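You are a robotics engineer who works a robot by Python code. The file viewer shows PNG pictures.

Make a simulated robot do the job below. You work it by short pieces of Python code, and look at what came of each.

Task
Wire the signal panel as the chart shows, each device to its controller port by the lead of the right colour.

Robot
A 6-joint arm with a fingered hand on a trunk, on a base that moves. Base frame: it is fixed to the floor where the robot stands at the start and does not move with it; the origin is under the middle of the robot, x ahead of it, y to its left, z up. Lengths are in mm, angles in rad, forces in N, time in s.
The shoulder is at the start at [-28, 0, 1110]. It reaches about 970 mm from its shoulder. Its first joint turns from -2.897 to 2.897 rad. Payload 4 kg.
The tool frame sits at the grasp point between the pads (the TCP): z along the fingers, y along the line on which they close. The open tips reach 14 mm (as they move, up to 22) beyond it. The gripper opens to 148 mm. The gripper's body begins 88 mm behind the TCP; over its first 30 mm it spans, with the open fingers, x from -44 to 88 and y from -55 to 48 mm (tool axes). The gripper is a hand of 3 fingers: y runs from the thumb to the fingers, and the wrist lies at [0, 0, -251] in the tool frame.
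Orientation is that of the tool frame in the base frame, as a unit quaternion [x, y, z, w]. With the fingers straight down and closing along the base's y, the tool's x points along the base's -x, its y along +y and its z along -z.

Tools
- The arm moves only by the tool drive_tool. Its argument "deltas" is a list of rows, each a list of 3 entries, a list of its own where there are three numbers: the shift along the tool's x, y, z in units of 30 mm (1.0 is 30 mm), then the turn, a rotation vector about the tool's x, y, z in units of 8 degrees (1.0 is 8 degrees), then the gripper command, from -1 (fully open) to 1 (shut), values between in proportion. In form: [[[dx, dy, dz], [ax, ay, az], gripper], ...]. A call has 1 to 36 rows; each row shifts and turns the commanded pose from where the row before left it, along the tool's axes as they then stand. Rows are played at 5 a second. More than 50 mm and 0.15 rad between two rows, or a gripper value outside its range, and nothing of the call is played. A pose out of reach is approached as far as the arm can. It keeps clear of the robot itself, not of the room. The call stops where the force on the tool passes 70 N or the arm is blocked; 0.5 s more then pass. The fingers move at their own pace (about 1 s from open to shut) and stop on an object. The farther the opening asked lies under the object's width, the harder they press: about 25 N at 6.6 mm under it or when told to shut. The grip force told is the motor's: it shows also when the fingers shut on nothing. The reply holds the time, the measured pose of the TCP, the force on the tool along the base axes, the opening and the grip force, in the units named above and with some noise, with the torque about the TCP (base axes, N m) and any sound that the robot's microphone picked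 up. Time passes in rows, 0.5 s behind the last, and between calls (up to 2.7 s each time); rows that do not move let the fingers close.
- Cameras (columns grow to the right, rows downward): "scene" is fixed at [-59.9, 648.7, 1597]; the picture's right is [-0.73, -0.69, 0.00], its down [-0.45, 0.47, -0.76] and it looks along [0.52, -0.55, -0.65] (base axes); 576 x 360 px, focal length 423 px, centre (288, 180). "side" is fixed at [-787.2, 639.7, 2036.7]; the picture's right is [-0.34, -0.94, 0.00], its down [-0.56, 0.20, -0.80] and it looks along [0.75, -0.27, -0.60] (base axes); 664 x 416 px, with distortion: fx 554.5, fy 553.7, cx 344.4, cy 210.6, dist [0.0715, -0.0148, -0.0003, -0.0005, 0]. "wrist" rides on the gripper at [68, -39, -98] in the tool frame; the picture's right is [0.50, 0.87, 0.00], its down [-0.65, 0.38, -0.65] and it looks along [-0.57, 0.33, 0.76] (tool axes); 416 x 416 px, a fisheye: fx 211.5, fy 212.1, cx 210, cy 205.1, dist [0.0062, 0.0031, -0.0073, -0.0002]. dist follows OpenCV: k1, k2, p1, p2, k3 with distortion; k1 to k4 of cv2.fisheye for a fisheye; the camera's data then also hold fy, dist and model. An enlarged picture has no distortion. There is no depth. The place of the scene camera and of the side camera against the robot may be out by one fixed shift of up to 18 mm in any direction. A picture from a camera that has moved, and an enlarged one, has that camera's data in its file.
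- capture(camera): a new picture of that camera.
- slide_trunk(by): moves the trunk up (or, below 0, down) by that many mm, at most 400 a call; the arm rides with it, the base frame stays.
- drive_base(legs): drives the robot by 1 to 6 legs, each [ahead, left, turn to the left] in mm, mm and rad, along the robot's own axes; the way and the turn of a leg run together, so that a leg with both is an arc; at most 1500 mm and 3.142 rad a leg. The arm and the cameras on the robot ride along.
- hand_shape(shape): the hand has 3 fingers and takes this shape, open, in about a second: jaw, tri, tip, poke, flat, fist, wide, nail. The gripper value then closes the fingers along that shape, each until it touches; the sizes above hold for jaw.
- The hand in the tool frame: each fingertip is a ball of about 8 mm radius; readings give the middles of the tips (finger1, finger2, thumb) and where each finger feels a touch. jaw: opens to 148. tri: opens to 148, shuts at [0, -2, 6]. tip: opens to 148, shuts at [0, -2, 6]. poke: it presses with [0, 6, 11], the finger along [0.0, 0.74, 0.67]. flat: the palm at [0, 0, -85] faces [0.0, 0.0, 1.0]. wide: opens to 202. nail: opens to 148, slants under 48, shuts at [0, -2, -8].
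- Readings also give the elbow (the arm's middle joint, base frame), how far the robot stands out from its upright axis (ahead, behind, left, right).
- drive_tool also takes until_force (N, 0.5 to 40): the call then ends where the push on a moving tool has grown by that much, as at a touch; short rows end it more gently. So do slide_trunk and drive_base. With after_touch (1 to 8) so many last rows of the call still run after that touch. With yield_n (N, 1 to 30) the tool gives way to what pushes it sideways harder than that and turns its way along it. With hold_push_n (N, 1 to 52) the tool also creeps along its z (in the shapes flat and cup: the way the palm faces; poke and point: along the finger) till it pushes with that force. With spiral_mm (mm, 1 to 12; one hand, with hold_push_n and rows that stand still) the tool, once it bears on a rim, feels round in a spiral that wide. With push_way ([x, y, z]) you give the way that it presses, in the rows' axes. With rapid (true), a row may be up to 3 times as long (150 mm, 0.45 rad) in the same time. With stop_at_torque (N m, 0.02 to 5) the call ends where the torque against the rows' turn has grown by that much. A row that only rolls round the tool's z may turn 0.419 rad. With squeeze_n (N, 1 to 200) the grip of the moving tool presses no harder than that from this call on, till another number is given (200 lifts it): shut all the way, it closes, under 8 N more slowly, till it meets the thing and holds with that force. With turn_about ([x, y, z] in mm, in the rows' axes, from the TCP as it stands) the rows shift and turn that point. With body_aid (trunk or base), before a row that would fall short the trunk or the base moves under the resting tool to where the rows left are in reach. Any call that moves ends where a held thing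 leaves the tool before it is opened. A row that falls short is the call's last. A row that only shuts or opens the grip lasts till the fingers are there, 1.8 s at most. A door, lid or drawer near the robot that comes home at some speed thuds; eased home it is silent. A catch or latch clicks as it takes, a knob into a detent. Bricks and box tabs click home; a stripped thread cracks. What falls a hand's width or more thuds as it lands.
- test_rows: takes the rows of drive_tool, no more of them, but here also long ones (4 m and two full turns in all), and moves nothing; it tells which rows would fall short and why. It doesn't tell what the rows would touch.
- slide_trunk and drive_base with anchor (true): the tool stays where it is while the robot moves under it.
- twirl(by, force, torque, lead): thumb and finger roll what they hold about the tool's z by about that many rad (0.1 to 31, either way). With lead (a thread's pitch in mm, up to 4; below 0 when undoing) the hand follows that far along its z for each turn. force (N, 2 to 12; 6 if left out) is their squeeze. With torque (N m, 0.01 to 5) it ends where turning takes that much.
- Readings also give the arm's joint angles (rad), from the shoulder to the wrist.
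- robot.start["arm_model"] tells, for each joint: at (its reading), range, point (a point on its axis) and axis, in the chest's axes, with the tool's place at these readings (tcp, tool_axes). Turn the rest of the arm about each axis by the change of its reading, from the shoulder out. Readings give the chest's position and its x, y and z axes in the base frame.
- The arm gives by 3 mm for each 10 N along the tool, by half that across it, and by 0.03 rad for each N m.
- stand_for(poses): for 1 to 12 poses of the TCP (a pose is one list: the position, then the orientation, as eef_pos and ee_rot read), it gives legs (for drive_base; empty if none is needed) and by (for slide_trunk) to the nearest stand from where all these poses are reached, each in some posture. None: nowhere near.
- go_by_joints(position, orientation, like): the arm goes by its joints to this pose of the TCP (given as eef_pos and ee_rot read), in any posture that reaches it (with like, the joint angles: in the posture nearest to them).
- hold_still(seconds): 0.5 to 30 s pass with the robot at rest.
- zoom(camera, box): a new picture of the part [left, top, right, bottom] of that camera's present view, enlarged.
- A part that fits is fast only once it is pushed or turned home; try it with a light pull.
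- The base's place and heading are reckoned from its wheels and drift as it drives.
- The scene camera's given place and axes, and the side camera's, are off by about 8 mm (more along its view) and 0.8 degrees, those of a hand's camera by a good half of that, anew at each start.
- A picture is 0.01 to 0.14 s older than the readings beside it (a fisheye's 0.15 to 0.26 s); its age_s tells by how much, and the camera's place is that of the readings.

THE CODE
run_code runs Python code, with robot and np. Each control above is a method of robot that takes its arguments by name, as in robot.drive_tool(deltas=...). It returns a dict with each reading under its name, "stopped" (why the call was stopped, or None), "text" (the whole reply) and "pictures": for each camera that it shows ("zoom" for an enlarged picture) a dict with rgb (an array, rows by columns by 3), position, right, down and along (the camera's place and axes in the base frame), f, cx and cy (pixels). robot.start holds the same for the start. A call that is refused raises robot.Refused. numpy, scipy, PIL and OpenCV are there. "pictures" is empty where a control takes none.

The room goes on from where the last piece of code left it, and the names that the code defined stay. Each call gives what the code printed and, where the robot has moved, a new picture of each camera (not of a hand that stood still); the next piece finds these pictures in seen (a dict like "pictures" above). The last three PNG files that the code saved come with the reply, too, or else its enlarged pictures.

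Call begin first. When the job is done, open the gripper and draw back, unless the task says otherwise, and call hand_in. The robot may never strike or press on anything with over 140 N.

Request:
begin()

```text
The code runs in /workdir/runs/start0.
clock: 0.0
eef_pos: [281.2, -305.9, 1135.4]
ee_rot: [0.0, 1.0, 0.0, 0.0]
wrist_force: [-0.1, -0.1, -0.1]
moment: [0.0, 0.03, 0.0]
grip_width: 147.6
grasp_force: 0.1
shape: jaw
fingertips: [[71.1, 40.7, 5.6], [-70.9, 41.3, 5.9], [0.3, -82.0, 5.7]]
joint angles: [0.855, 0.063, 0.0, 1.773, 0.119, 1.213, -2.463]
elbow: [65.6, -45.2, 1472.5]
trunk travel left (down, up): [-261.0, 56.0]
robot x, y, heading: [-4.0, -1.7, 0.0]
stands out: [364.0, 287.0, 355.0, 396.0]
chest position: [-58.3, -0.1, 1114.4]
chest axes: [[0.9893, 0.0, -0.1457], [0.0, 1.0, 0.0], [0.1457, 0.0, 0.9893]]
at 0 s; pictures: scene, wrist, side
```

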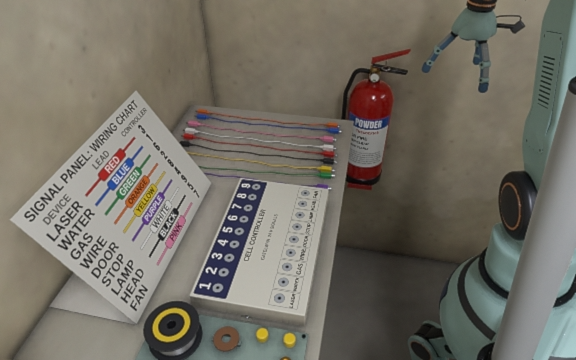

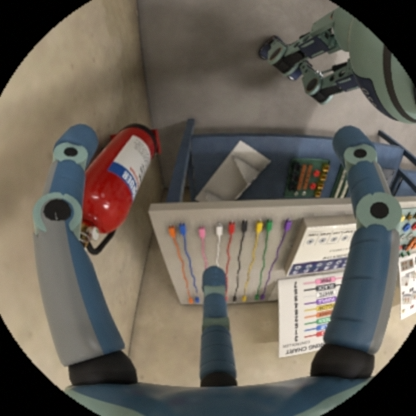

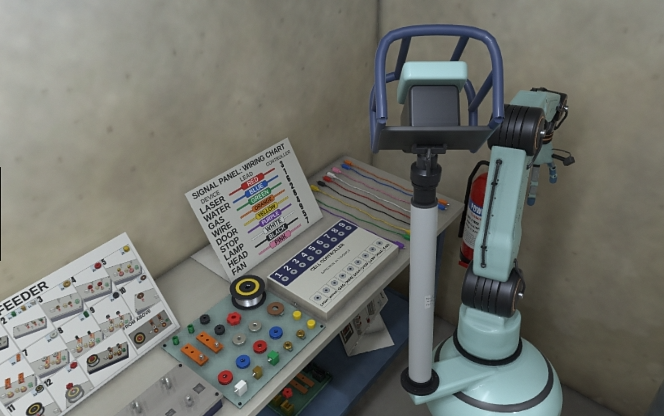

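```python
print(robot.start.keys())
print(robot.start['arm_model'])
for k,v in robot.start['pictures'].items():
    print(k,{a:b for a,b in v.items() if a!='rgb'})
from PIL import Image
def save(p,name):
    Image.fromarray(p['rgb']).save(name)
r=robot.zoom(camera='scene',box=[0,80,230,330]); z1=r['pictures']['zoom']; save(z1,'a.png'); print(r['text'])
r=robot.zoom(camera='scene',box=[180,170,340,330]); z2=r['pictures']['zoom']; save(z2,'b.png')
r=robot.zoom(camera='scene',box=[170,90,350,200]); z3=r['pictures']['zoom']; save(z3,'c.png')
print(z1['rgb'].shape,z2['rgb'].shape,z3['rgb'].shape)
```

```text
dict_keys(['stopped', 'text', 'clock', 'eef_pos', 'ee_rot', 'wrist_force', 'moment', 'grip_width', 'grasp_force', 'shape', 'fingertips', 'joint angles', 'elbow', 'trunk travel left (down, up)', 'robot x, y, heading', 'stands out', 'chest position', 'chest axes', 'pictures', 'arm_model'])
{'at': [0.85504, 0.06231, 0.0, 1.77256, 0.11816, 1.21213, -2.46249], 'range': [[-2.86234, 2.86234], [-1.46608, 2.05949], [0.0, 0.0], [0.03491, 2.56563], [-2.86234, 2.86234], [-2.00713, 2.00713], [-3.00197, 3.00197]], 'point': [[30.0, 0.0, -167.5], [30.0, 0.0, 0.0], [34.6, -5.3, 112.1], [70.2, -46.2, 371.3], [146.8, -134.3, 379.1], [295.6, -305.5, 317.8], [305.9, -305.5, 248.5]], 'axis': [[0.0, 0.0, -1.0], [0.7546, 0.6562, 0.0], [0.0, 0.0, 0.0], [0.7546, 0.6562, 0.0], [0.6334, -0.7284, -0.2611], [0.7695, 0.6284, 0.1138], [0.1463, 0.0, -0.9892]], 'slides': [False, False, False, False, False, False, False], 'tcp': [332.3, -305.5, 69.8], 'tool_axes': [[-0.9892, -0.0004, -0.1463], [-0.0004, 1.0, -0.0001], [0.1463, 0.0, -0.9892]]}
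scene {'position': array([ -59.9,  648.7, 1597. ]), 'right': array([-0.7257, -0.688 ,  0.    ]), 'down': array([-0.4478,  0.4723, -0.7593]), 'along': array([ 0.5224, -0.551 , -0.6508]), 'f': 423.2, 'cx': 288.0, 'cy': 180.0, 'age_s': 0.037}
wrist {'position': array([ 212.2, -346.3, 1231.8]), 'right': array([-0.5011,  0.8653, -0.0015]), 'down': array([0.6542, 0.38  , 0.654 ]), 'along': array([ 0.5665,  0.3267, -0.7565]), 'f': 211.5, 'cx': 210.0, 'cy': 205.1, 'fy': 212.1, 'dist': array([ 0.0062,  0.0031, -0.0073, -0.0002]), 'model': 'fisheye', 'age_s': 0.199}
side {'position': array([-787.2,  639.7, 2036.7]), 'right': array([-0.3385, -0.941 ,  0.    ]), 'down': array([-0.5644,  0.2031, -0.8001]), 'along': array([ 0.7529, -0.2709, -0.5998]), 'f': 554.5, 'cx': 344.4, 'cy': 210.6, 'fy': 553.7, 'dist': array([ 0.0715, -0.0148, -0.0003, -0.0005,  0.    ]), 'model': 'radial', 'age_s': 0.043}
1.44 times; it has an f, cx and cy of its own
(360, 576, 3) (360, 576, 3) (360, 576, 3)
at 0 s; pictures: a.png, b.png, c.png
```

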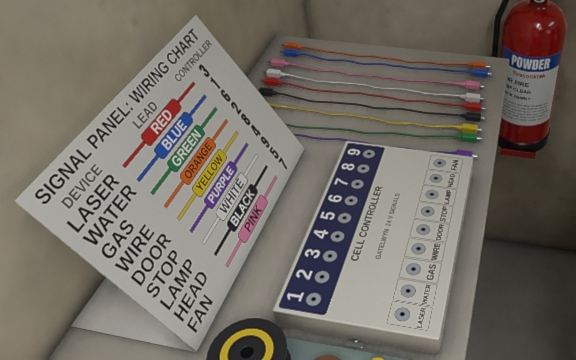

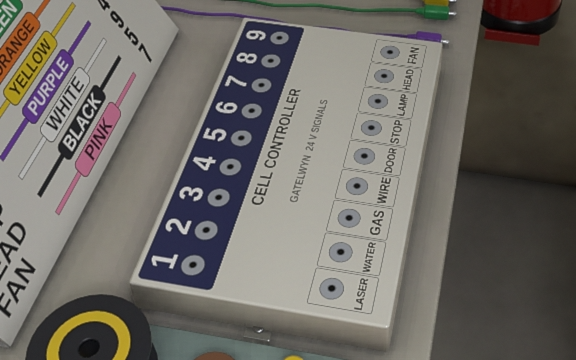

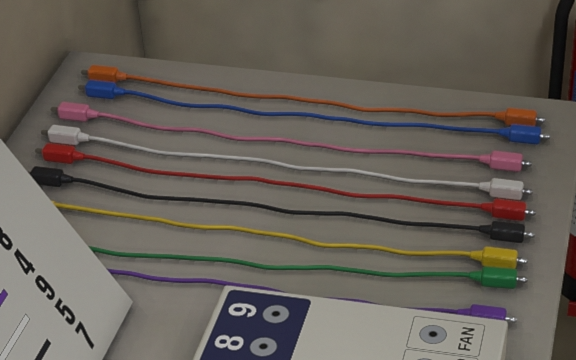

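```python
r=robot.zoom(camera='side',box=[180,130,340,290]); z1=r['pictures']['zoom']; save(z1,'a.png'); print(r['text'])
r=robot.zoom(camera='scene',box=[80,100,220,250]); z2=r['pictures']['zoom']; save(z2,'b.png')
r=robot.zoom(camera='scene',box=[280,125,376,185]); z3=r['pictures']['zoom']; save(z3,'c.png')
print(z1['rgb'].shape,z2['rgb'].shape,z3['rgb'].shape)
print({a:b for a,b in z3.items() if a!='rgb'})
import time
```

```text
2.59 times; it has an f, cx and cy of its own
(415, 664, 3) (360, 576, 3) (360, 576, 3)
{'position': array([ -59.9,  648.7, 1597. ]), 'right': array([-0.7257, -0.688 ,  0.    ]), 'down': array([-0.4478,  0.4723, -0.7593]), 'along': array([ 0.5224, -0.551 , -0.6508]), 'f': 2539.3, 'cx': 48.0, 'cy': 330.0, 'age_s': 0.037}
at 0 s; pictures: a.png, b.png, c.png
```

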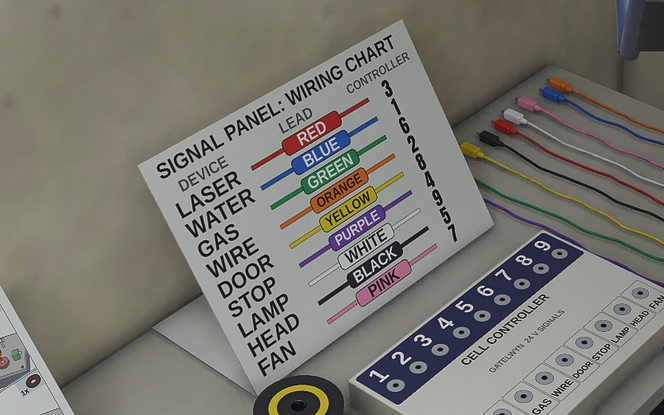

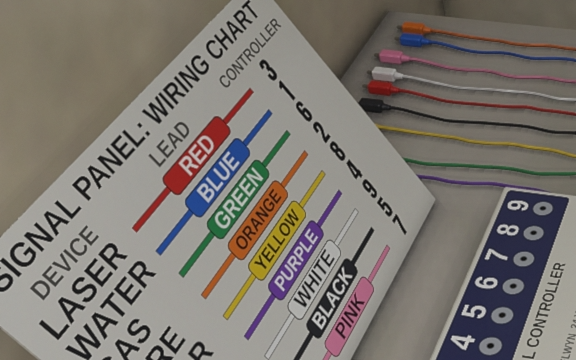

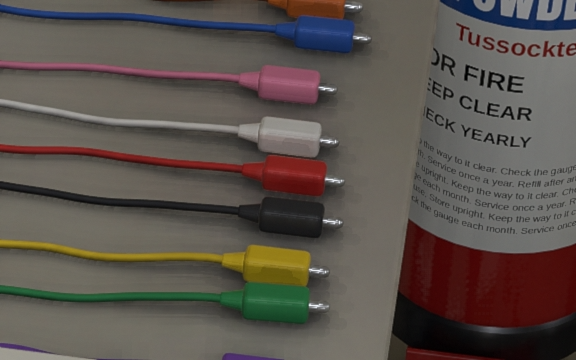

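```python
import cv2, numpy as np
from scipy.spatial.transform import Rotation as Rot
from PIL import Image, ImageDraw
np.set_printoptions(precision=2,suppress=True,linewidth=150)
def ray(p,uv):
    u,v=uv; fx=p['f']; fy=p.get('fy',fx)
    m=p.get('model')
    if m=='fisheye':
        K=np.array([[fx,0,p['cx']],[0,fy,p['cy']],[0,0,1.]])
        xd,yd=(u-p['cx'])/fx,(v-p['cy'])/fy
        td=np.hypot(xd,yd); th=td; k=p['dist']
        for i in range(10):
            th=td/(1+k[0]*th**2+k[1]*th**4+k[2]*th**6+k[3]*th**8)
        c=np.array([np.sin(th)*xd/max(td,1e-9),np.sin(th)*yd/max(td,1e-9),np.cos(th)])
    elif m=='radial':
        K=np.array([[fx,0,p['cx']],[0,fy,p['cy']],[0,0,1.]])
        x,y=cv2.undistortPoints(np.array([[[u,v]]],float),K,np.array(p['dist'],float))[0,0]
        c=np.array([x,y,1.])
    else:
        c=np.array([(u-p['cx'])/fx,(v-p['cy'])/fy,1.])
    d=c[0]*p['right']+c[1]*p['down']+c[2]*p['along']
    return np.array(p['position'],float),d/np.linalg.norm(d)
def proj(p,X):
    d=np.array(X,float)-p['position']
    c=np.array([d@p['right'],d@p['down'],d@p['along']])
    fx=p['f']; fy=p.get('fy',fx); m=p.get('model')
    if m=='fisheye':
        r=np.hypot(c[0],c[1]); th=np.arctan2(r,c[2]); k=p['dist']
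        td=th*(1+k[0]*th**2+k[1]*th**4+k[2]*th**6+k[3]*th**8)
        x,y=td*c[0]/max(r,1e-9),td*c[1]/max(r,1e-9)
    else:
        x,y=c[0]/c[2],c[1]/c[2]
        if m=='radial':
            k=p['dist']; r2=x*x+y*y; s=1+k[0]*r2+k[1]*r2*r2
            x,y=x*s+2*k[2]*x*y+k[3]*(r2+2*x*x),y*s+k[2]*(r2+2*y*y)+2*k[3]*x*y
    return np.array([fx*x+p['cx'],fy*y+p['cy']])
def tri(obs):
    A=np.zeros((3,3));b=np.zeros(3); rs=[]
    for p,uv in obs:
        o,d=ray(p,uv); M=np.eye(3)-np.outer(d,d); A+=M;b+=M@o; rs.append((o,M))
    X=np.linalg.solve(A,b)
    return X,[round(float(np.linalg.norm(M@(X-o))),2) for o,M in rs]
def onz(p,uv,z):
    o,d=ray(p,uv); return o+d*(z-o[2])/d[2]
def zoom(cam,box):
    return robot.zoom(camera=cam,box=[int(round(b)) for b in box])['pictures']['zoom']
def save(p,name,s=1):
    im=Image.fromarray(p['rgb'] if isinstance(p,dict) else p)
    if s!=1: im=im.resize((int(im.width*s),int(im.height*s)),Image.BICUBIC)
    im.save(name)
S1=zoom('scene',[180,170,340,330]); D1=zoom('side',[260,210,410,330]); 
D2=zoom('side',[290,150,470,260])
save(S1,'a.png',2); save(D1,'b.png',2); save(D2,'c.png',2)
```

```text
at 0 s; pictures: a.png, b.png, c.png
```

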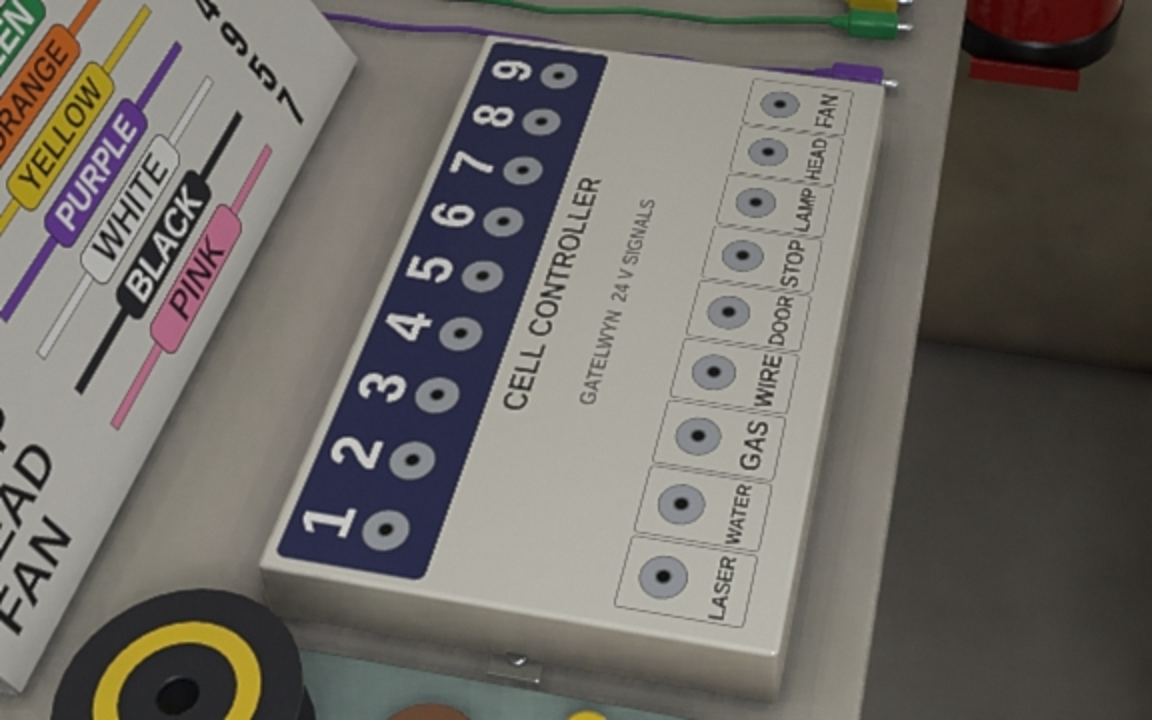

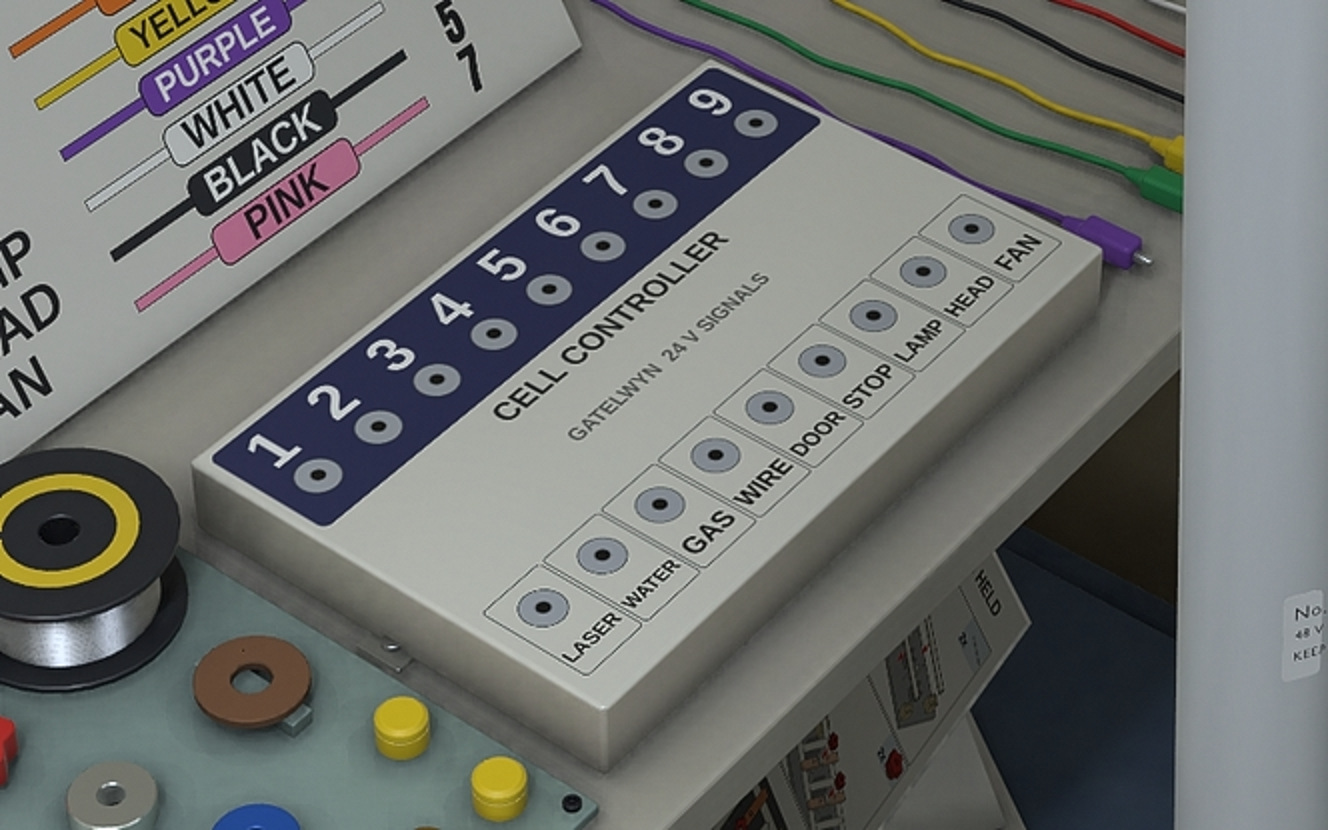

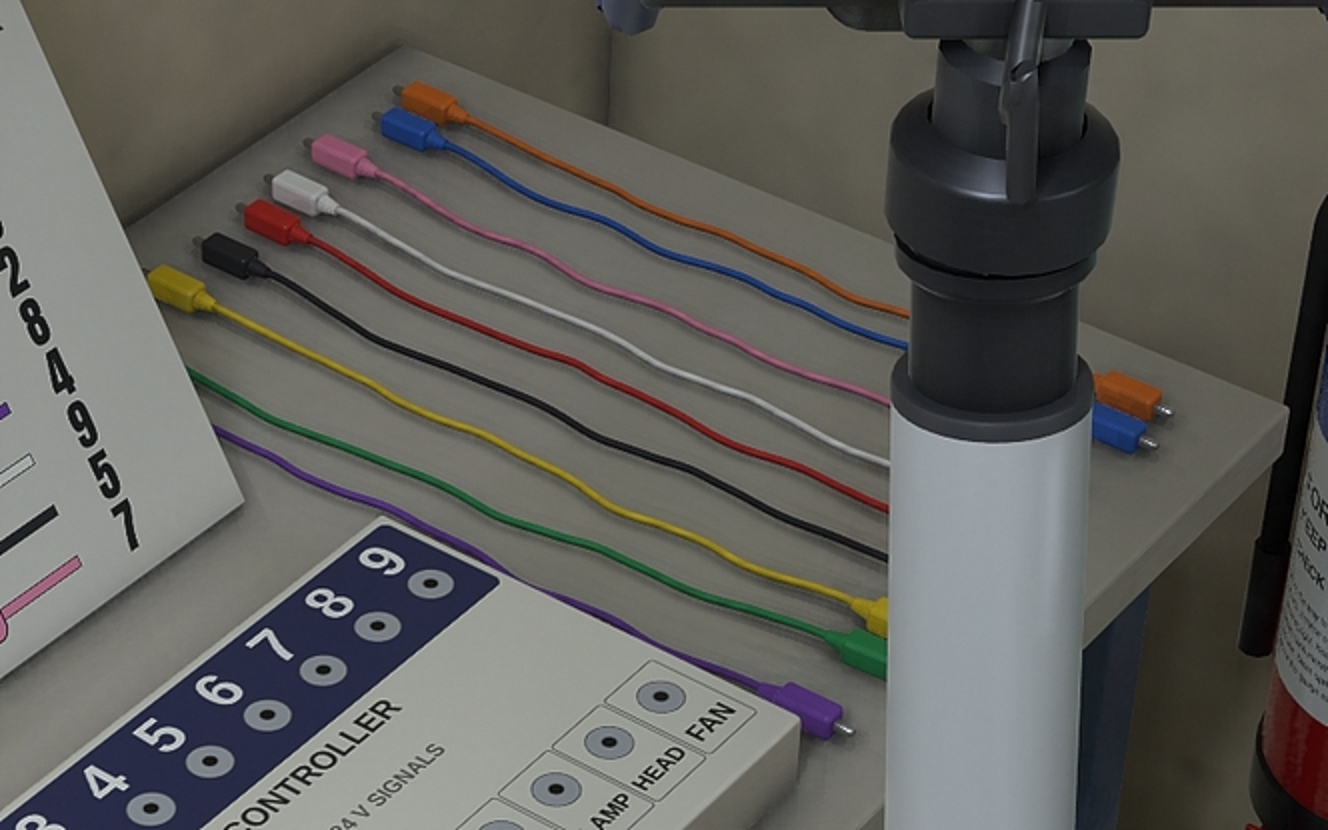

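```python
h=lambda a:(np.array(a)+0.5)/2-0.5
sc=[(385,530),(412,460),(437,395),(460,333),(482,276),(503,222),(522,170),(541,122),(559,76)]
sd=[(318,475),(379,427),(437,380),(494,334),(549,290),(603,246),(655,204),(706,163),(756,123)]
dc=[(663,577),(681,504),(698,436),(714,372),(729,312),(743,256),(756,203),(768,152),(780,104)]
dd=[(543,607),(602,555),(660,504),(716,455),(770,407),(822,361),(873,316),(923,272),(971,229)]
for a,b in list(zip(sc,sd))+list(zip(dc,dd)):
    print(*tri([(S1,h(a)),(D1,h(b))]))
print('corners')
for a,b in [((262,565),(193,464)),((778,655),(605,707)),((884,85),(1101,250)),((490,37),(709,60)),((776,700),(606,770))]:
    print(*tri([(S1,h(a)),(D1,h(b))]))
print('purple tip',*tri([(S1,h((897,84))),(D1,h((1152,261)))]))
print('chart corner',*tri([(S1,h((357,61))),(D1,h((581,45)))]))
C=zoom('scene',[170,90,350,200])
for a,b in [((83,72),(394,91)),((79,88),(374,117)),((52,110),(304,142)),((42,133),(265,178)),((36,152),(237,207)),((543,120),(1172,412)),((549,137),(1158,445)),((70,52),(402,42))]:
    print(*tri([(C,a),(D2,h(b))]))
```

```text
[350.44 406.58 937.98] [4.79, 4.79]
[369.5  375.82 938.05] [4.35, 4.35]
[387.93 345.74 938.97] [3.89, 3.89]
[407.79 314.94 938.65] [3.51, 3.51]
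[426.98 284.51 938.45] [3.07, 3.07]
[446.22 253.86 938.57] [2.45, 2.45]
[466.67 222.83 937.7 ] [2.31, 2.31]
[485.97 192.07 937.5 ] [1.86, 1.86]
[505.76 160.89 937.  ] [1.55, 1.55]
[256.94 339.76 928.42] [4.74, 4.74]
[276.01 309.08 928.98] [4.45, 4.45]
[295.23 278.15 929.29] [3.94, 3.94]
[314.54 247.18 929.39] [3.65, 3.65]
[333.66 216.46 929.87] [3.31, 3.31]
[352.74 185.93 930.1 ] [3.05, 3.05]
[372.36 154.97 929.83] [2.75, 2.75]
[392.71 123.42 929.14] [2.63, 2.63]
[411.93  92.67 929.68] [2.48, 2.48]
corners
[371.01 453.07 941.19] [5.55, 5.55]
[201.21 332.18 924.42] [4.7, 4.7]
[384.15  41.29 925.73] [3.17, 3.17]
[551.58 167.64 941.56] [1.19, 1.19]
[202.05 331.57 888.13] [5.52, 5.52]
purple tip [400.82   6.65 894.77] [2.41, 2.41]
chart corner [614.67 210.74 915.12] [0.41, 0.41]
[908.95  33.87 920.05] [1.41, 1.41]
[895.35  49.65 915.52] [1.55, 1.55]
[875.39  94.16 921.43] [1.97, 1.97]
[850.11 123.24 921.95] [1.73, 1.73]
[828.87 144.8  922.57] [1.81, 1.81]
[ 561.6  -232.35  892.5 ] [1.66, 1.66]
[ 539.53 -213.03  893.27] [1.55, 1.55]
[967.08   8.42 909.16] [3.14, 3.14]
at 0 s; pictures: 011_zoom.png
```

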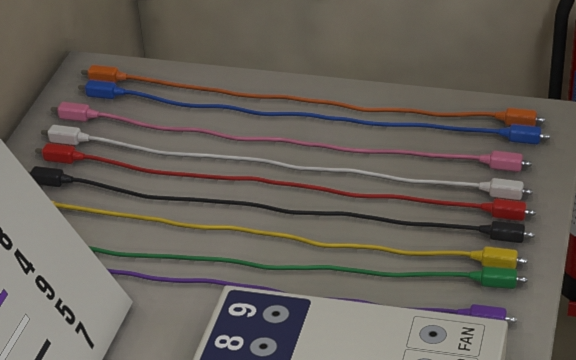

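```python
for sh in ['tip','nail']:
    r=robot.hand_shape(shape=sh); print(sh, r['fingertips'], r['grip_width'])
    for g in [0,0.3,0.5,0.6,0.7,0.8,0.9,1.0]:
        r=robot.drive_tool(deltas=[[[0,0,0],[0,0,0],g]]*2)
        print(g,r['grip_width'],r['fingertips'],r['grasp_force'])
print(r['text']); print(r.keys())
r=robot.drive_tool(deltas=[[[0,0,0],[0,0,0],0.75]]*2)
save(zoom('scene',[420,0,540,110]),'a.png',1.5)
save(zoom('side',[500,100,610,200]),'b.png',1.5)
```

```text
tip [[71.1, 40.7, 5.6], [-70.9, 41.3, 5.9], [0.3, -82.0, 5.7]] 147.6
0 73.8 [[38.6, 22.7, 6.6], [-39.0, 23.2, 6.2], [-0.7, -44.7, 6.4]] 0.1
0.3 52.0 [[29.7, 17.0, 5.7], [-29.0, 16.8, 6.3], [0.3, -32.9, 5.8]] 0.2
0.5 35.0 [[22.2, 12.0, 5.8], [-22.1, 12.0, 6.1], [-0.1, -25.8, 5.9]] 0.0
0.6 26.8 [[15.2, 9.2, 4.9], [-15.1, 8.8, 4.4], [0.1, -20.0, 4.5]] 0.0
0.7 20.4 [[11.1, 5.6, 2.7], [-11.6, 5.8, 2.8], [0.2, -13.5, 4.2]] 0.1
0.8 14.7 [[12.3, 7.0, 5.3], [-11.6, 6.7, 4.8], [-0.2, -14.7, 5.7]] 0.1
0.9 6.6 [[9.5, 5.3, 5.0], [-9.3, 4.7, 4.5], [-0.3, -10.7, 4.8]] 0.1
1.0 0.1 [[4.3, 3.4, 5.2], [-4.9, 3.6, 5.5], [-0.4, -6.4, 5.3]] 25.1
nail [[64.6, 37.7, 8.8], [-64.0, 36.9, 8.9], [-0.1, -78.1, 7.2]] 136.4
0 71.2 [[36.7, 20.6, 5.5], [-37.2, 21.1, 4.8], [-0.1, -44.8, 6.0]] 0.1
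0.3 50.8 [[28.2, 17.1, -6.1], [-28.7, 17.2, -5.6], [-0.2, -34.2, -6.2]] 0.1
0.5 37.8 [[23.2, 13.2, -8.4], [-23.0, 12.7, -8.2], [-0.1, -25.5, -8.5]] 0.0
0.6 27.9 [[18.5, 11.0, -8.4], [-18.6, 10.6, -8.7], [0.1, -22.7, -8.3]] 0.1
0.7 20.6 [[13.8, 9.2, -9.1], [-14.4, 8.7, -9.3], [0.5, -17.2, -8.2]] 0.1
0.8 14.4 [[11.7, 6.8, -8.4], [-11.8, 6.8, -9.5], [-0.2, -14.6, -9.3]] 0.1
0.9 8.2 [[10.0, 6.3, -8.4], [-10.3, 6.0, -8.9], [0.1, -11.9, -8.0]] 0.1
1.0 0.0 [[4.9, 3.8, -8.5], [-6.2, 4.1, -9.0], [0.2, -5.4, -9.3]] 24.9
clock: 22.6
eef_pos: [281.2, -305.9, 1135.4]
ee_rot: [0.0, 1.0, 0.0, 0.0]
wrist_force: [-0.5, 0.0, -0.2]
mean force: [-0.08, -0.03, 0.06]
moment: [-0.02, 0.01, 0.02]
grip_width: 0.0
grasp_force: 24.9
shape: nail
fingertips: [[4.9, 3.8, -8.5], [-6.2, 4.1, -9.0], [0.2, -5.4, -9.3]]
joint angles: [0.855, 0.063, 0.0, 1.773, 0.119, 1.213, -2.463]
elbow: [65.6, -45.2, 1472.5]
joints allow a turn about the tool's z of: [5.411, -0.524]
trunk travel left (down, up): [-261.0, 56.0]
robot x, y, heading: [-4.0, -1.7, 0.0]
stands out: [339.0, 287.0, 355.0, 367.0]
chest position: [-58.3, -0.1, 1114.4]
chest axes: [[0.9893, 0.0, -0.1457], [0.0, 1.0, 0.0], [0.1457, 0.0, 0.9893]]
dict_keys(['stopped', 'text', 'clock', 'eef_pos', 'ee_rot', 'wrist_force', 'mean force', 'moment', 'grip_width', 'grasp_force', 'shape', 'fingertips', 'joint angles', 'elbow', "joints allow a turn about the tool's z of", 'trunk travel left (down, up)', 'robot x, y, heading', 'stands out', 'chest position', 'chest axes', 'pictures'])
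at 24 s; pictures: scene, wrist, side, a.png, b.png
```

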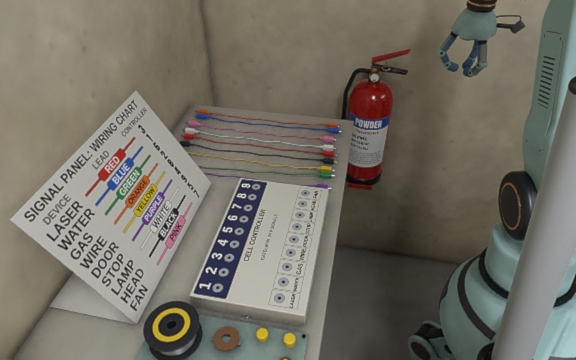

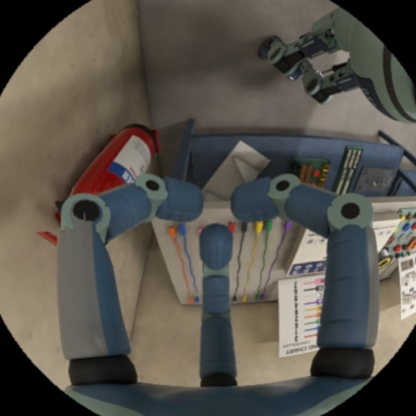

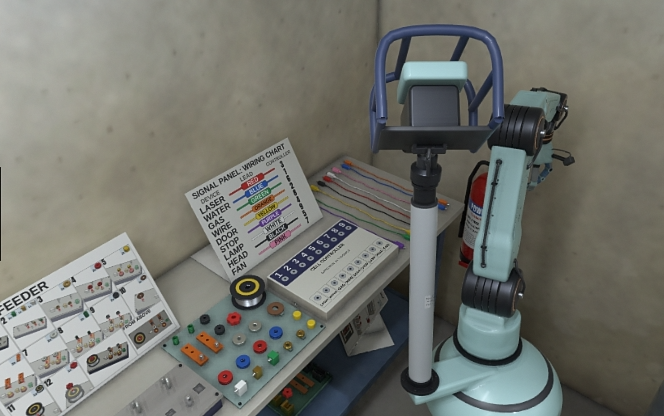

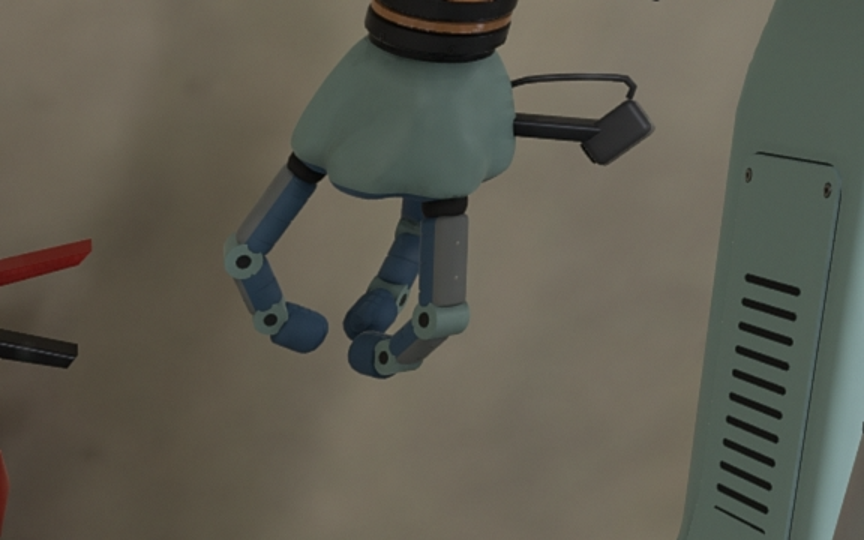

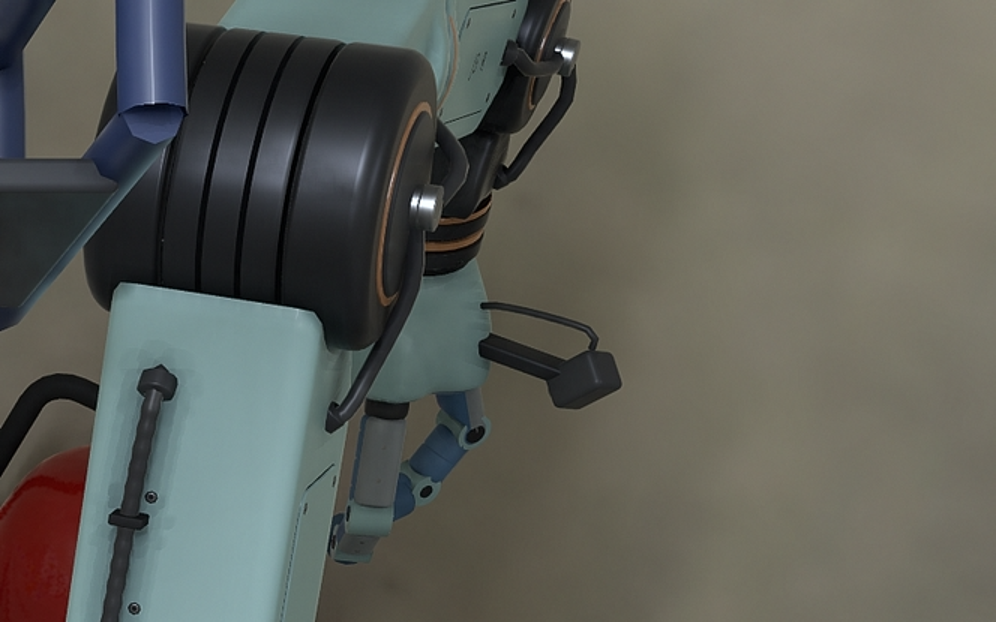

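```python
ims=[]
for sh in ['tip','jaw','tri']:
    r=robot.hand_shape(shape=sh)
    r=robot.drive_tool(deltas=[[[0,0,0],[0,0,0],0.75]]*4)
    print(sh,r['grip_width'],r['fingertips'],r['grasp_force'])
    a=zoom('scene',[430,0,526,90])['rgb']; b=robot.capture(camera='wrist')['pictures']['wrist']['rgb']
    a=cv2.resize(a,(int(576*416/360),416))
    Image.fromarray(np.hstack([a,b])).save(sh+'.png')
```

```text
tip 19.0 [[14.5, 7.6, 6.0], [-15.7, 7.8, 5.7], [-0.4, -16.8, 5.4]] 0.1
jaw 18.9 [[15.0, 9.1, 5.3], [-13.5, 9.0, 6.2], [-0.5, -17.4, 5.6]] 0.1
tri 19.0 [[15.2, 8.9, 5.6], [-14.0, 8.7, 6.3], [0.5, -16.9, 5.5]] 0.1
at 36 s; pictures: scene, wrist, side, tip.png, jaw.png, tri.png
```

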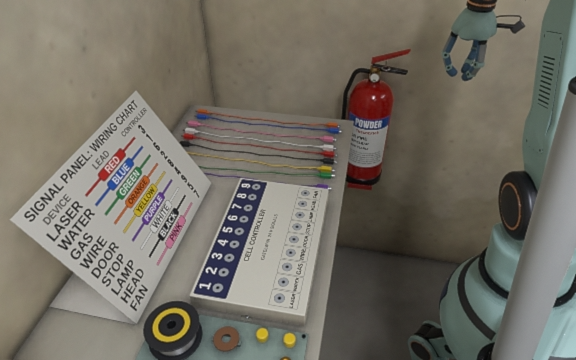

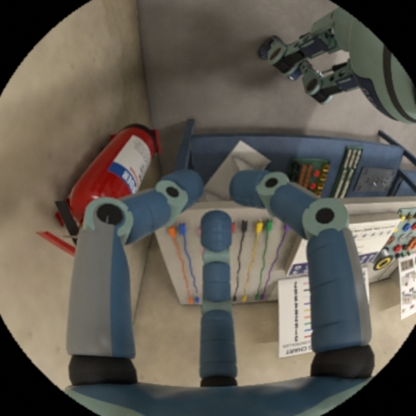

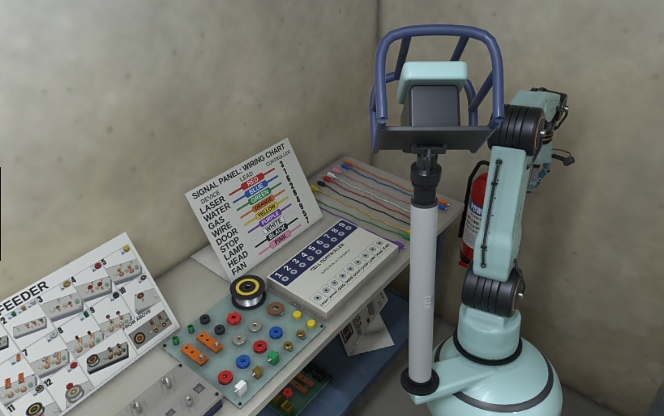

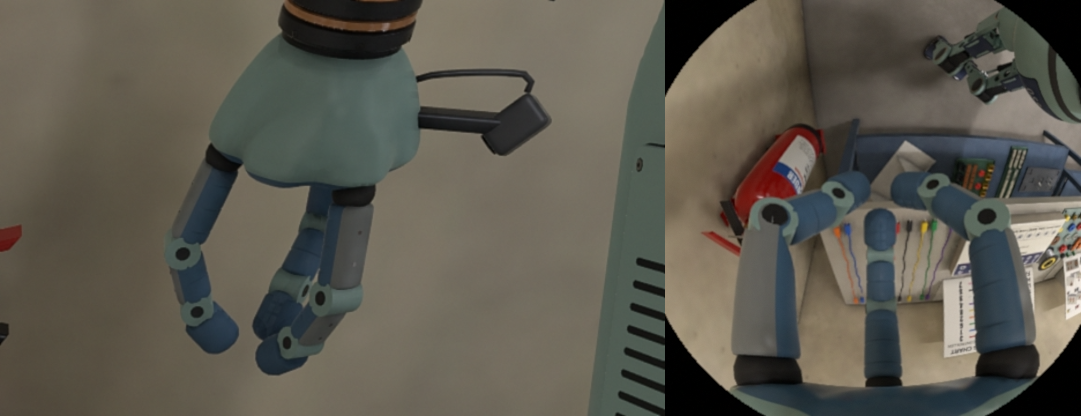

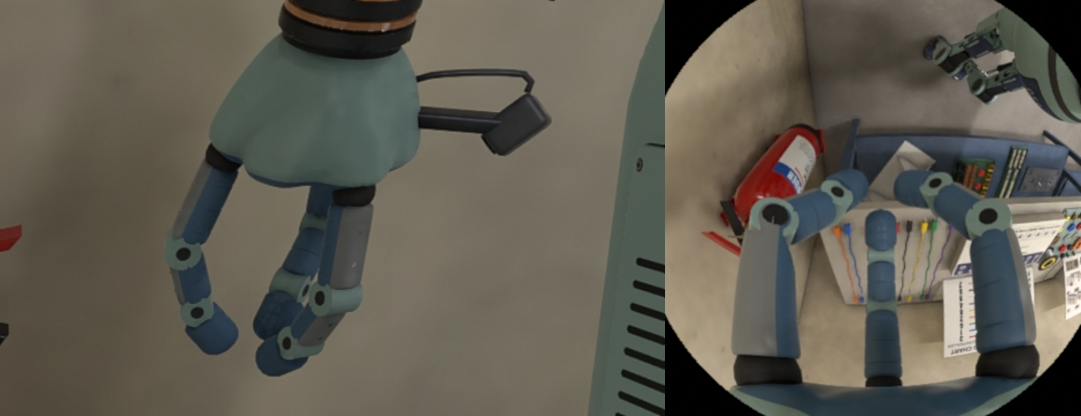

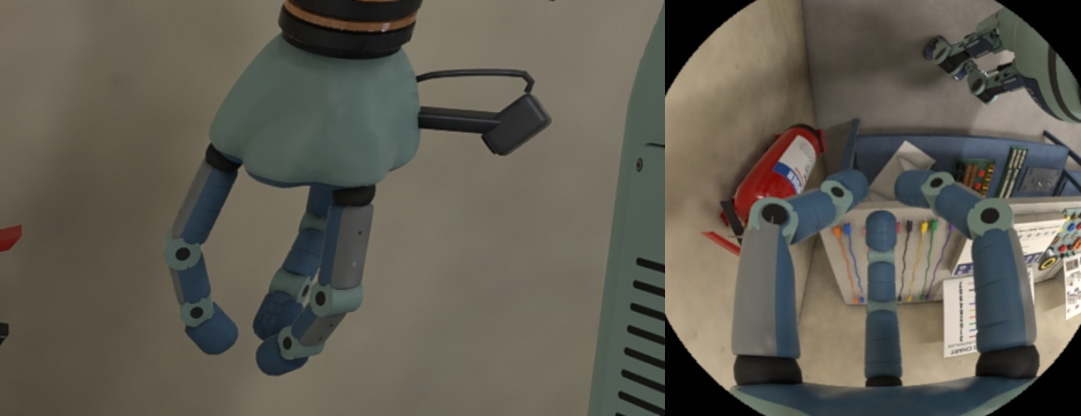

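```python
P0=robot.start['pictures']
for n,a,b in [('chart TL',(10,219),(180,189)),('chart TR',(136,91),(287,137)),('chart BR',(211,183),(323,217)),('chart BL',(138,323),(230,284)),('reel',(173,327),(248,287))]:
    print(n,*tri([(P0['scene'],a),(P0['side'],b)]))
print('ext handle',*tri([(P0['scene'],(410,50)),(P0['wrist'],(40,234))]))
AM=robot.start['arm_model']
JP=np.array(AM['point']);JA=np.array(AM['axis']);J0=np.array(AM['at']);JR=np.array(AM['range'])
def fk(q,st=None,pts=False):
    st=st or last
    R=np.eye(3);t=np.zeros(3);P=[]
    for i in range(7):
        P.append(R@JP[i]+t)
        if i==2: continue
        Ri=Rot.from_rotvec(JA[i]/np.linalg.norm(JA[i])*(q[i]-J0[i])).as_matrix()
        t=R@(JP[i]-Ri@JP[i])+t; R=R@Ri
    C=np.array(st['chest axes']).T; c=np.array(st['chest position'])
    p=C@(R@np.array(AM['tcp'])+t)+c; Rt=C@R@np.array(AM['tool_axes']).T
    if pts: return p,Rt,[C@x+c for x in P]
    return p,Rt
last=r if 'eef_pos' in r else None
print(fk(last['joint angles'],pts=True))
LOG=[]
def pose(r=None):
    r=r or last
    return np.array(r['eef_pos'],float),Rot.from_quat(r['ee_rot']).as_matrix()
GR=[0.75]
def rows_to(p0,R0,p1,R1,g0,g1,step=25,astep=0.1,nmin=1):
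    rv=Rot.from_matrix(R0.T@R1).as_rotvec()
    n=int(max(nmin,np.ceil(np.linalg.norm(p1-p0)/step),np.ceil(np.linalg.norm(rv)/astep)))
    rows=[];R=R0.copy()
    for i in range(n):
        d=R.T@(p1-p0)/n
        rows.append([list(map(float,d/30)),list(map(float,rv/n/np.deg2rad(8))),float(g0+(g1-g0)*(i+1)/n)])
        R=R@Rot.from_rotvec(rv/n).as_matrix()
    return rows
def drive(rows,**kw):
    global last
    for i in range(0,len(rows),36):
        r=robot.drive_tool(deltas=rows[i:i+36],**kw); last=r; GR[0]=rows[min(i+35,len(rows)-1)][2]
        if r['stopped']:
            print('STOPPED:',r['stopped']); break
    return r
def go(p=None,R=None,g=None,step=25,astep=0.1,nmin=1,**kw):
    p0,R0=pose()
    p=p0 if p is None else np.array(p,float); R=R0 if R is None else R
    g=GR[0] if g is None else g
    return drive(rows_to(p0,R0,p,R,g,g,step,astep,nmin),**kw)
def test(p,R):
    p0,R0=pose()
    return robot.test_rows(deltas=rows_to(p0,R0,np.array(p,float),R,0,0,45,0.14))['text']
def Rdown(yaw):
    # yaw (deg): heading of tool y in the base plane
    y=np.array([np.cos(np.deg2rad(yaw)),np.sin(np.deg2rad(yaw)),0]);z=np.array([0,0,-1.])
    return np.column_stack([np.cross(y,z),y,z])
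print(Rdown(90)); print(pose())
print(test([380,150,1135],Rdown(90)))
print(test([380,150,1135],Rdown(62)))
```

```text
chart TL [ 223.41  635.02 1381.51] [3.35, 3.35]
chart TR [ 736.29  284.38 1158.05] [5.94, 5.94]
chart BR [617.46 209.58 912.28] [1.83, 1.83]
chart BL [406.44 548.69 916.59] [10.92, 10.92]
reel [333.62 513.23 955.46] [4.89, 4.89]
ext handle [ 503.6  -469.   1076.05] [0.84, 0.84]
(array([ 280.52, -305.23, 1134.59]), array([[-1., -0., -0.],
       [-0.,  1.,  0.],
       [ 0.,  0., -1.]]), [array([-53.03,  -0.1 , 944.32]), array([ -28.62,   -0.1 , 1110.03]), array([  -7.69,   -5.46, 1220.25]), array([  65.41,  -46.49, 1471.43]), array([ 142.32, -134.6 , 1467.86]), array([ 280.52, -305.74, 1385.28]), array([ 280.56, -305.6 , 1315.23])])
[[-1.  0.  0.]
 [ 0.  1.  0.]
 [ 0.  0. -1.]]
(array([ 281.2, -305.9, 1135.4]), array([[-1.,  0.,  0.],
       [ 0.,  1.,  0.],
       [ 0.,  0., -1.]]))
every row is in reach
fingertips at the last pose, as now bent (base frame): [[365.0, 159.0, 1129.0], [394.0, 159.0, 1129.0], [380.0, 133.0, 1129.0]]
every row is in reach
fingertips at the last pose, as now bent (base frame): [[371.0, 165.0, 1129.0], [396.0, 152.0, 1129.0], [372.0, 135.0, 1129.0]]
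at 36 s; pictures: scene, wrist, side
```

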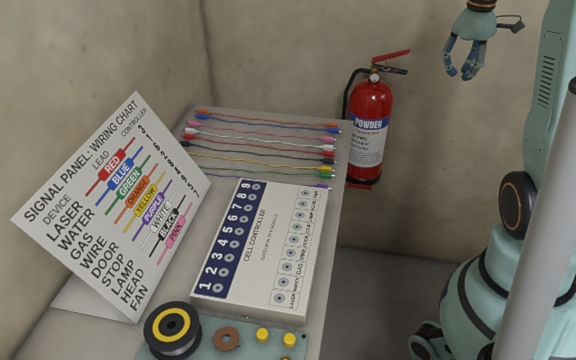

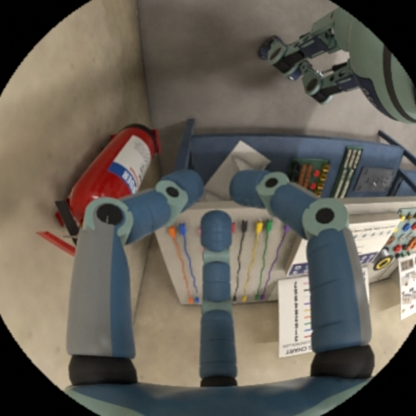

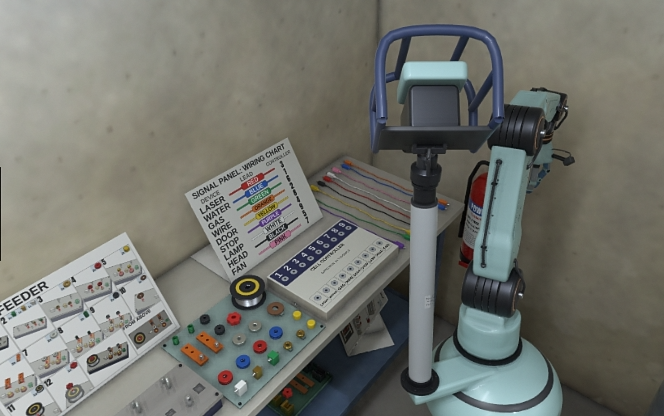

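```python
last=robot.hand_shape(shape='jaw'); GR[0]=-1
t=time.time()
r=go([390,130,1090],Rdown(90),-1); print(r['text'],time.time()-t)
W=r['pictures']['wrist']; print({a:b for a,b in W.items() if a!='rgb'})
```

```text
clock: 41.7
eef_pos: [389.5, 129.2, 1088.6]
ee_rot: [0.0, 1.0, -0.001, 0.0]
wrist_force: [0.6, 0.3, 0.6]
moment: [0.01, -0.01, -0.01]
grip_width: 147.8
grasp_force: 0.0
shape: jaw
fingertips: [[70.8, 40.5, 6.0], [-71.3, 41.3, 5.8], [-0.2, -82.4, 5.9]]
joint angles: [-0.332, 0.068, 0.0, 1.852, -0.056, 1.086, -1.216]
elbow: [86.2, 22.1, 1466.0]
joints allow a turn about the tool's z of: [4.189, -1.745]
trunk travel left (down, up): [-261.0, 56.0]
robot x, y, heading: [-4.0, -1.7, 0.0]
stands out: [472.0, 287.0, 355.0, 260.0]
chest position: [-58.2, -0.1, 1114.4]
chest axes: [[0.9893, 0.0, -0.1458], [0.0, 1.0, 0.0], [0.1458, 0.0, 0.9893]] 1.6944732666015625
Traceback (most recent call last):
  File "code8", line 5, in <module>
    W=r['pictures']['wrist']; print({a:b for a,b in W.items() if a!='rgb'})
      ~~~~~~~~~~~~~^^^^^^^^^
KeyError: 'wrist'
at 42 s; pictures: scene, wrist, side
```

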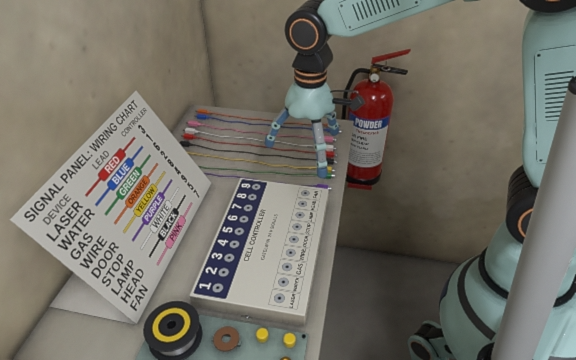

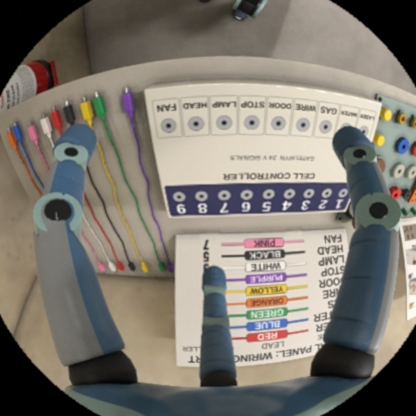

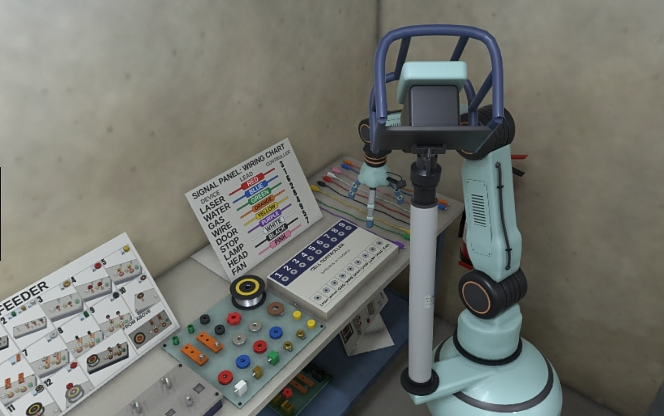

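```python
r=robot.capture(camera='wrist'); print(r.keys()); W=r['pictures']['wrist']; print({a:b for a,b in W.items() if a!='rgb'})
Z=zoom('wrist',[140,70,340,230]); print({a:b for a,b in Z.items() if a!='rgb'},Z['rgb'].shape); save(Z,'a.png',2)
Z2=zoom('wrist',[80,80,150,150]); print({a:b for a,b in Z2.items() if a!='rgb'}); save(Z2,'b.png',2)
Z3=zoom('wrist',[150,90,220,160]); save(Z3,'c.png',2)
p,R=pose(); print(R.T@(W['position']-p), R.T@W['right'],R.T@W['down'],R.T@W['along'])
```

```text
dict_keys(['stopped', 'text', 'taken', 'pictures'])
{'position': array([ 319.7,   89.2, 1187. ]), 'right': array([-0.5 ,  0.87, -0.  ]), 'down': array([0.66, 0.38, 0.65]), 'along': array([ 0.56,  0.33, -0.76]), 'f': 211.5, 'cx': 210.0, 'cy': 205.1, 'fy': 212.1, 'dist': array([ 0.01,  0.  , -0.01, -0.  ]), 'model': 'fisheye', 'age_s': 0.188}
{'position': array([ 319.7,   89.2, 1187. ]), 'right': array([-0.5 ,  0.87, -0.  ]), 'down': array([0.66, 0.38, 0.65]), 'along': array([ 0.56,  0.33, -0.76]), 'f': 334.0, 'cx': 133.8, 'cy': 331.4, 'age_s': 0.188} (416, 416, 3)
{'position': array([ 319.7,   89.2, 1187. ]), 'right': array([-0.5 ,  0.87, -0.  ]), 'down': array([0.66, 0.38, 0.65]), 'along': array([ 0.56,  0.33, -0.76]), 'f': 797.0, 'cx': 653.5, 'cy': 630.2, 'age_s': 0.188}
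[ 69.8  -40.2  -98.32] [ 0.5   0.87 -0.  ] [-0.66  0.38 -0.65] [-0.56  0.33  0.76]
at 42 s; pictures: a.png, b.png, c.png
```

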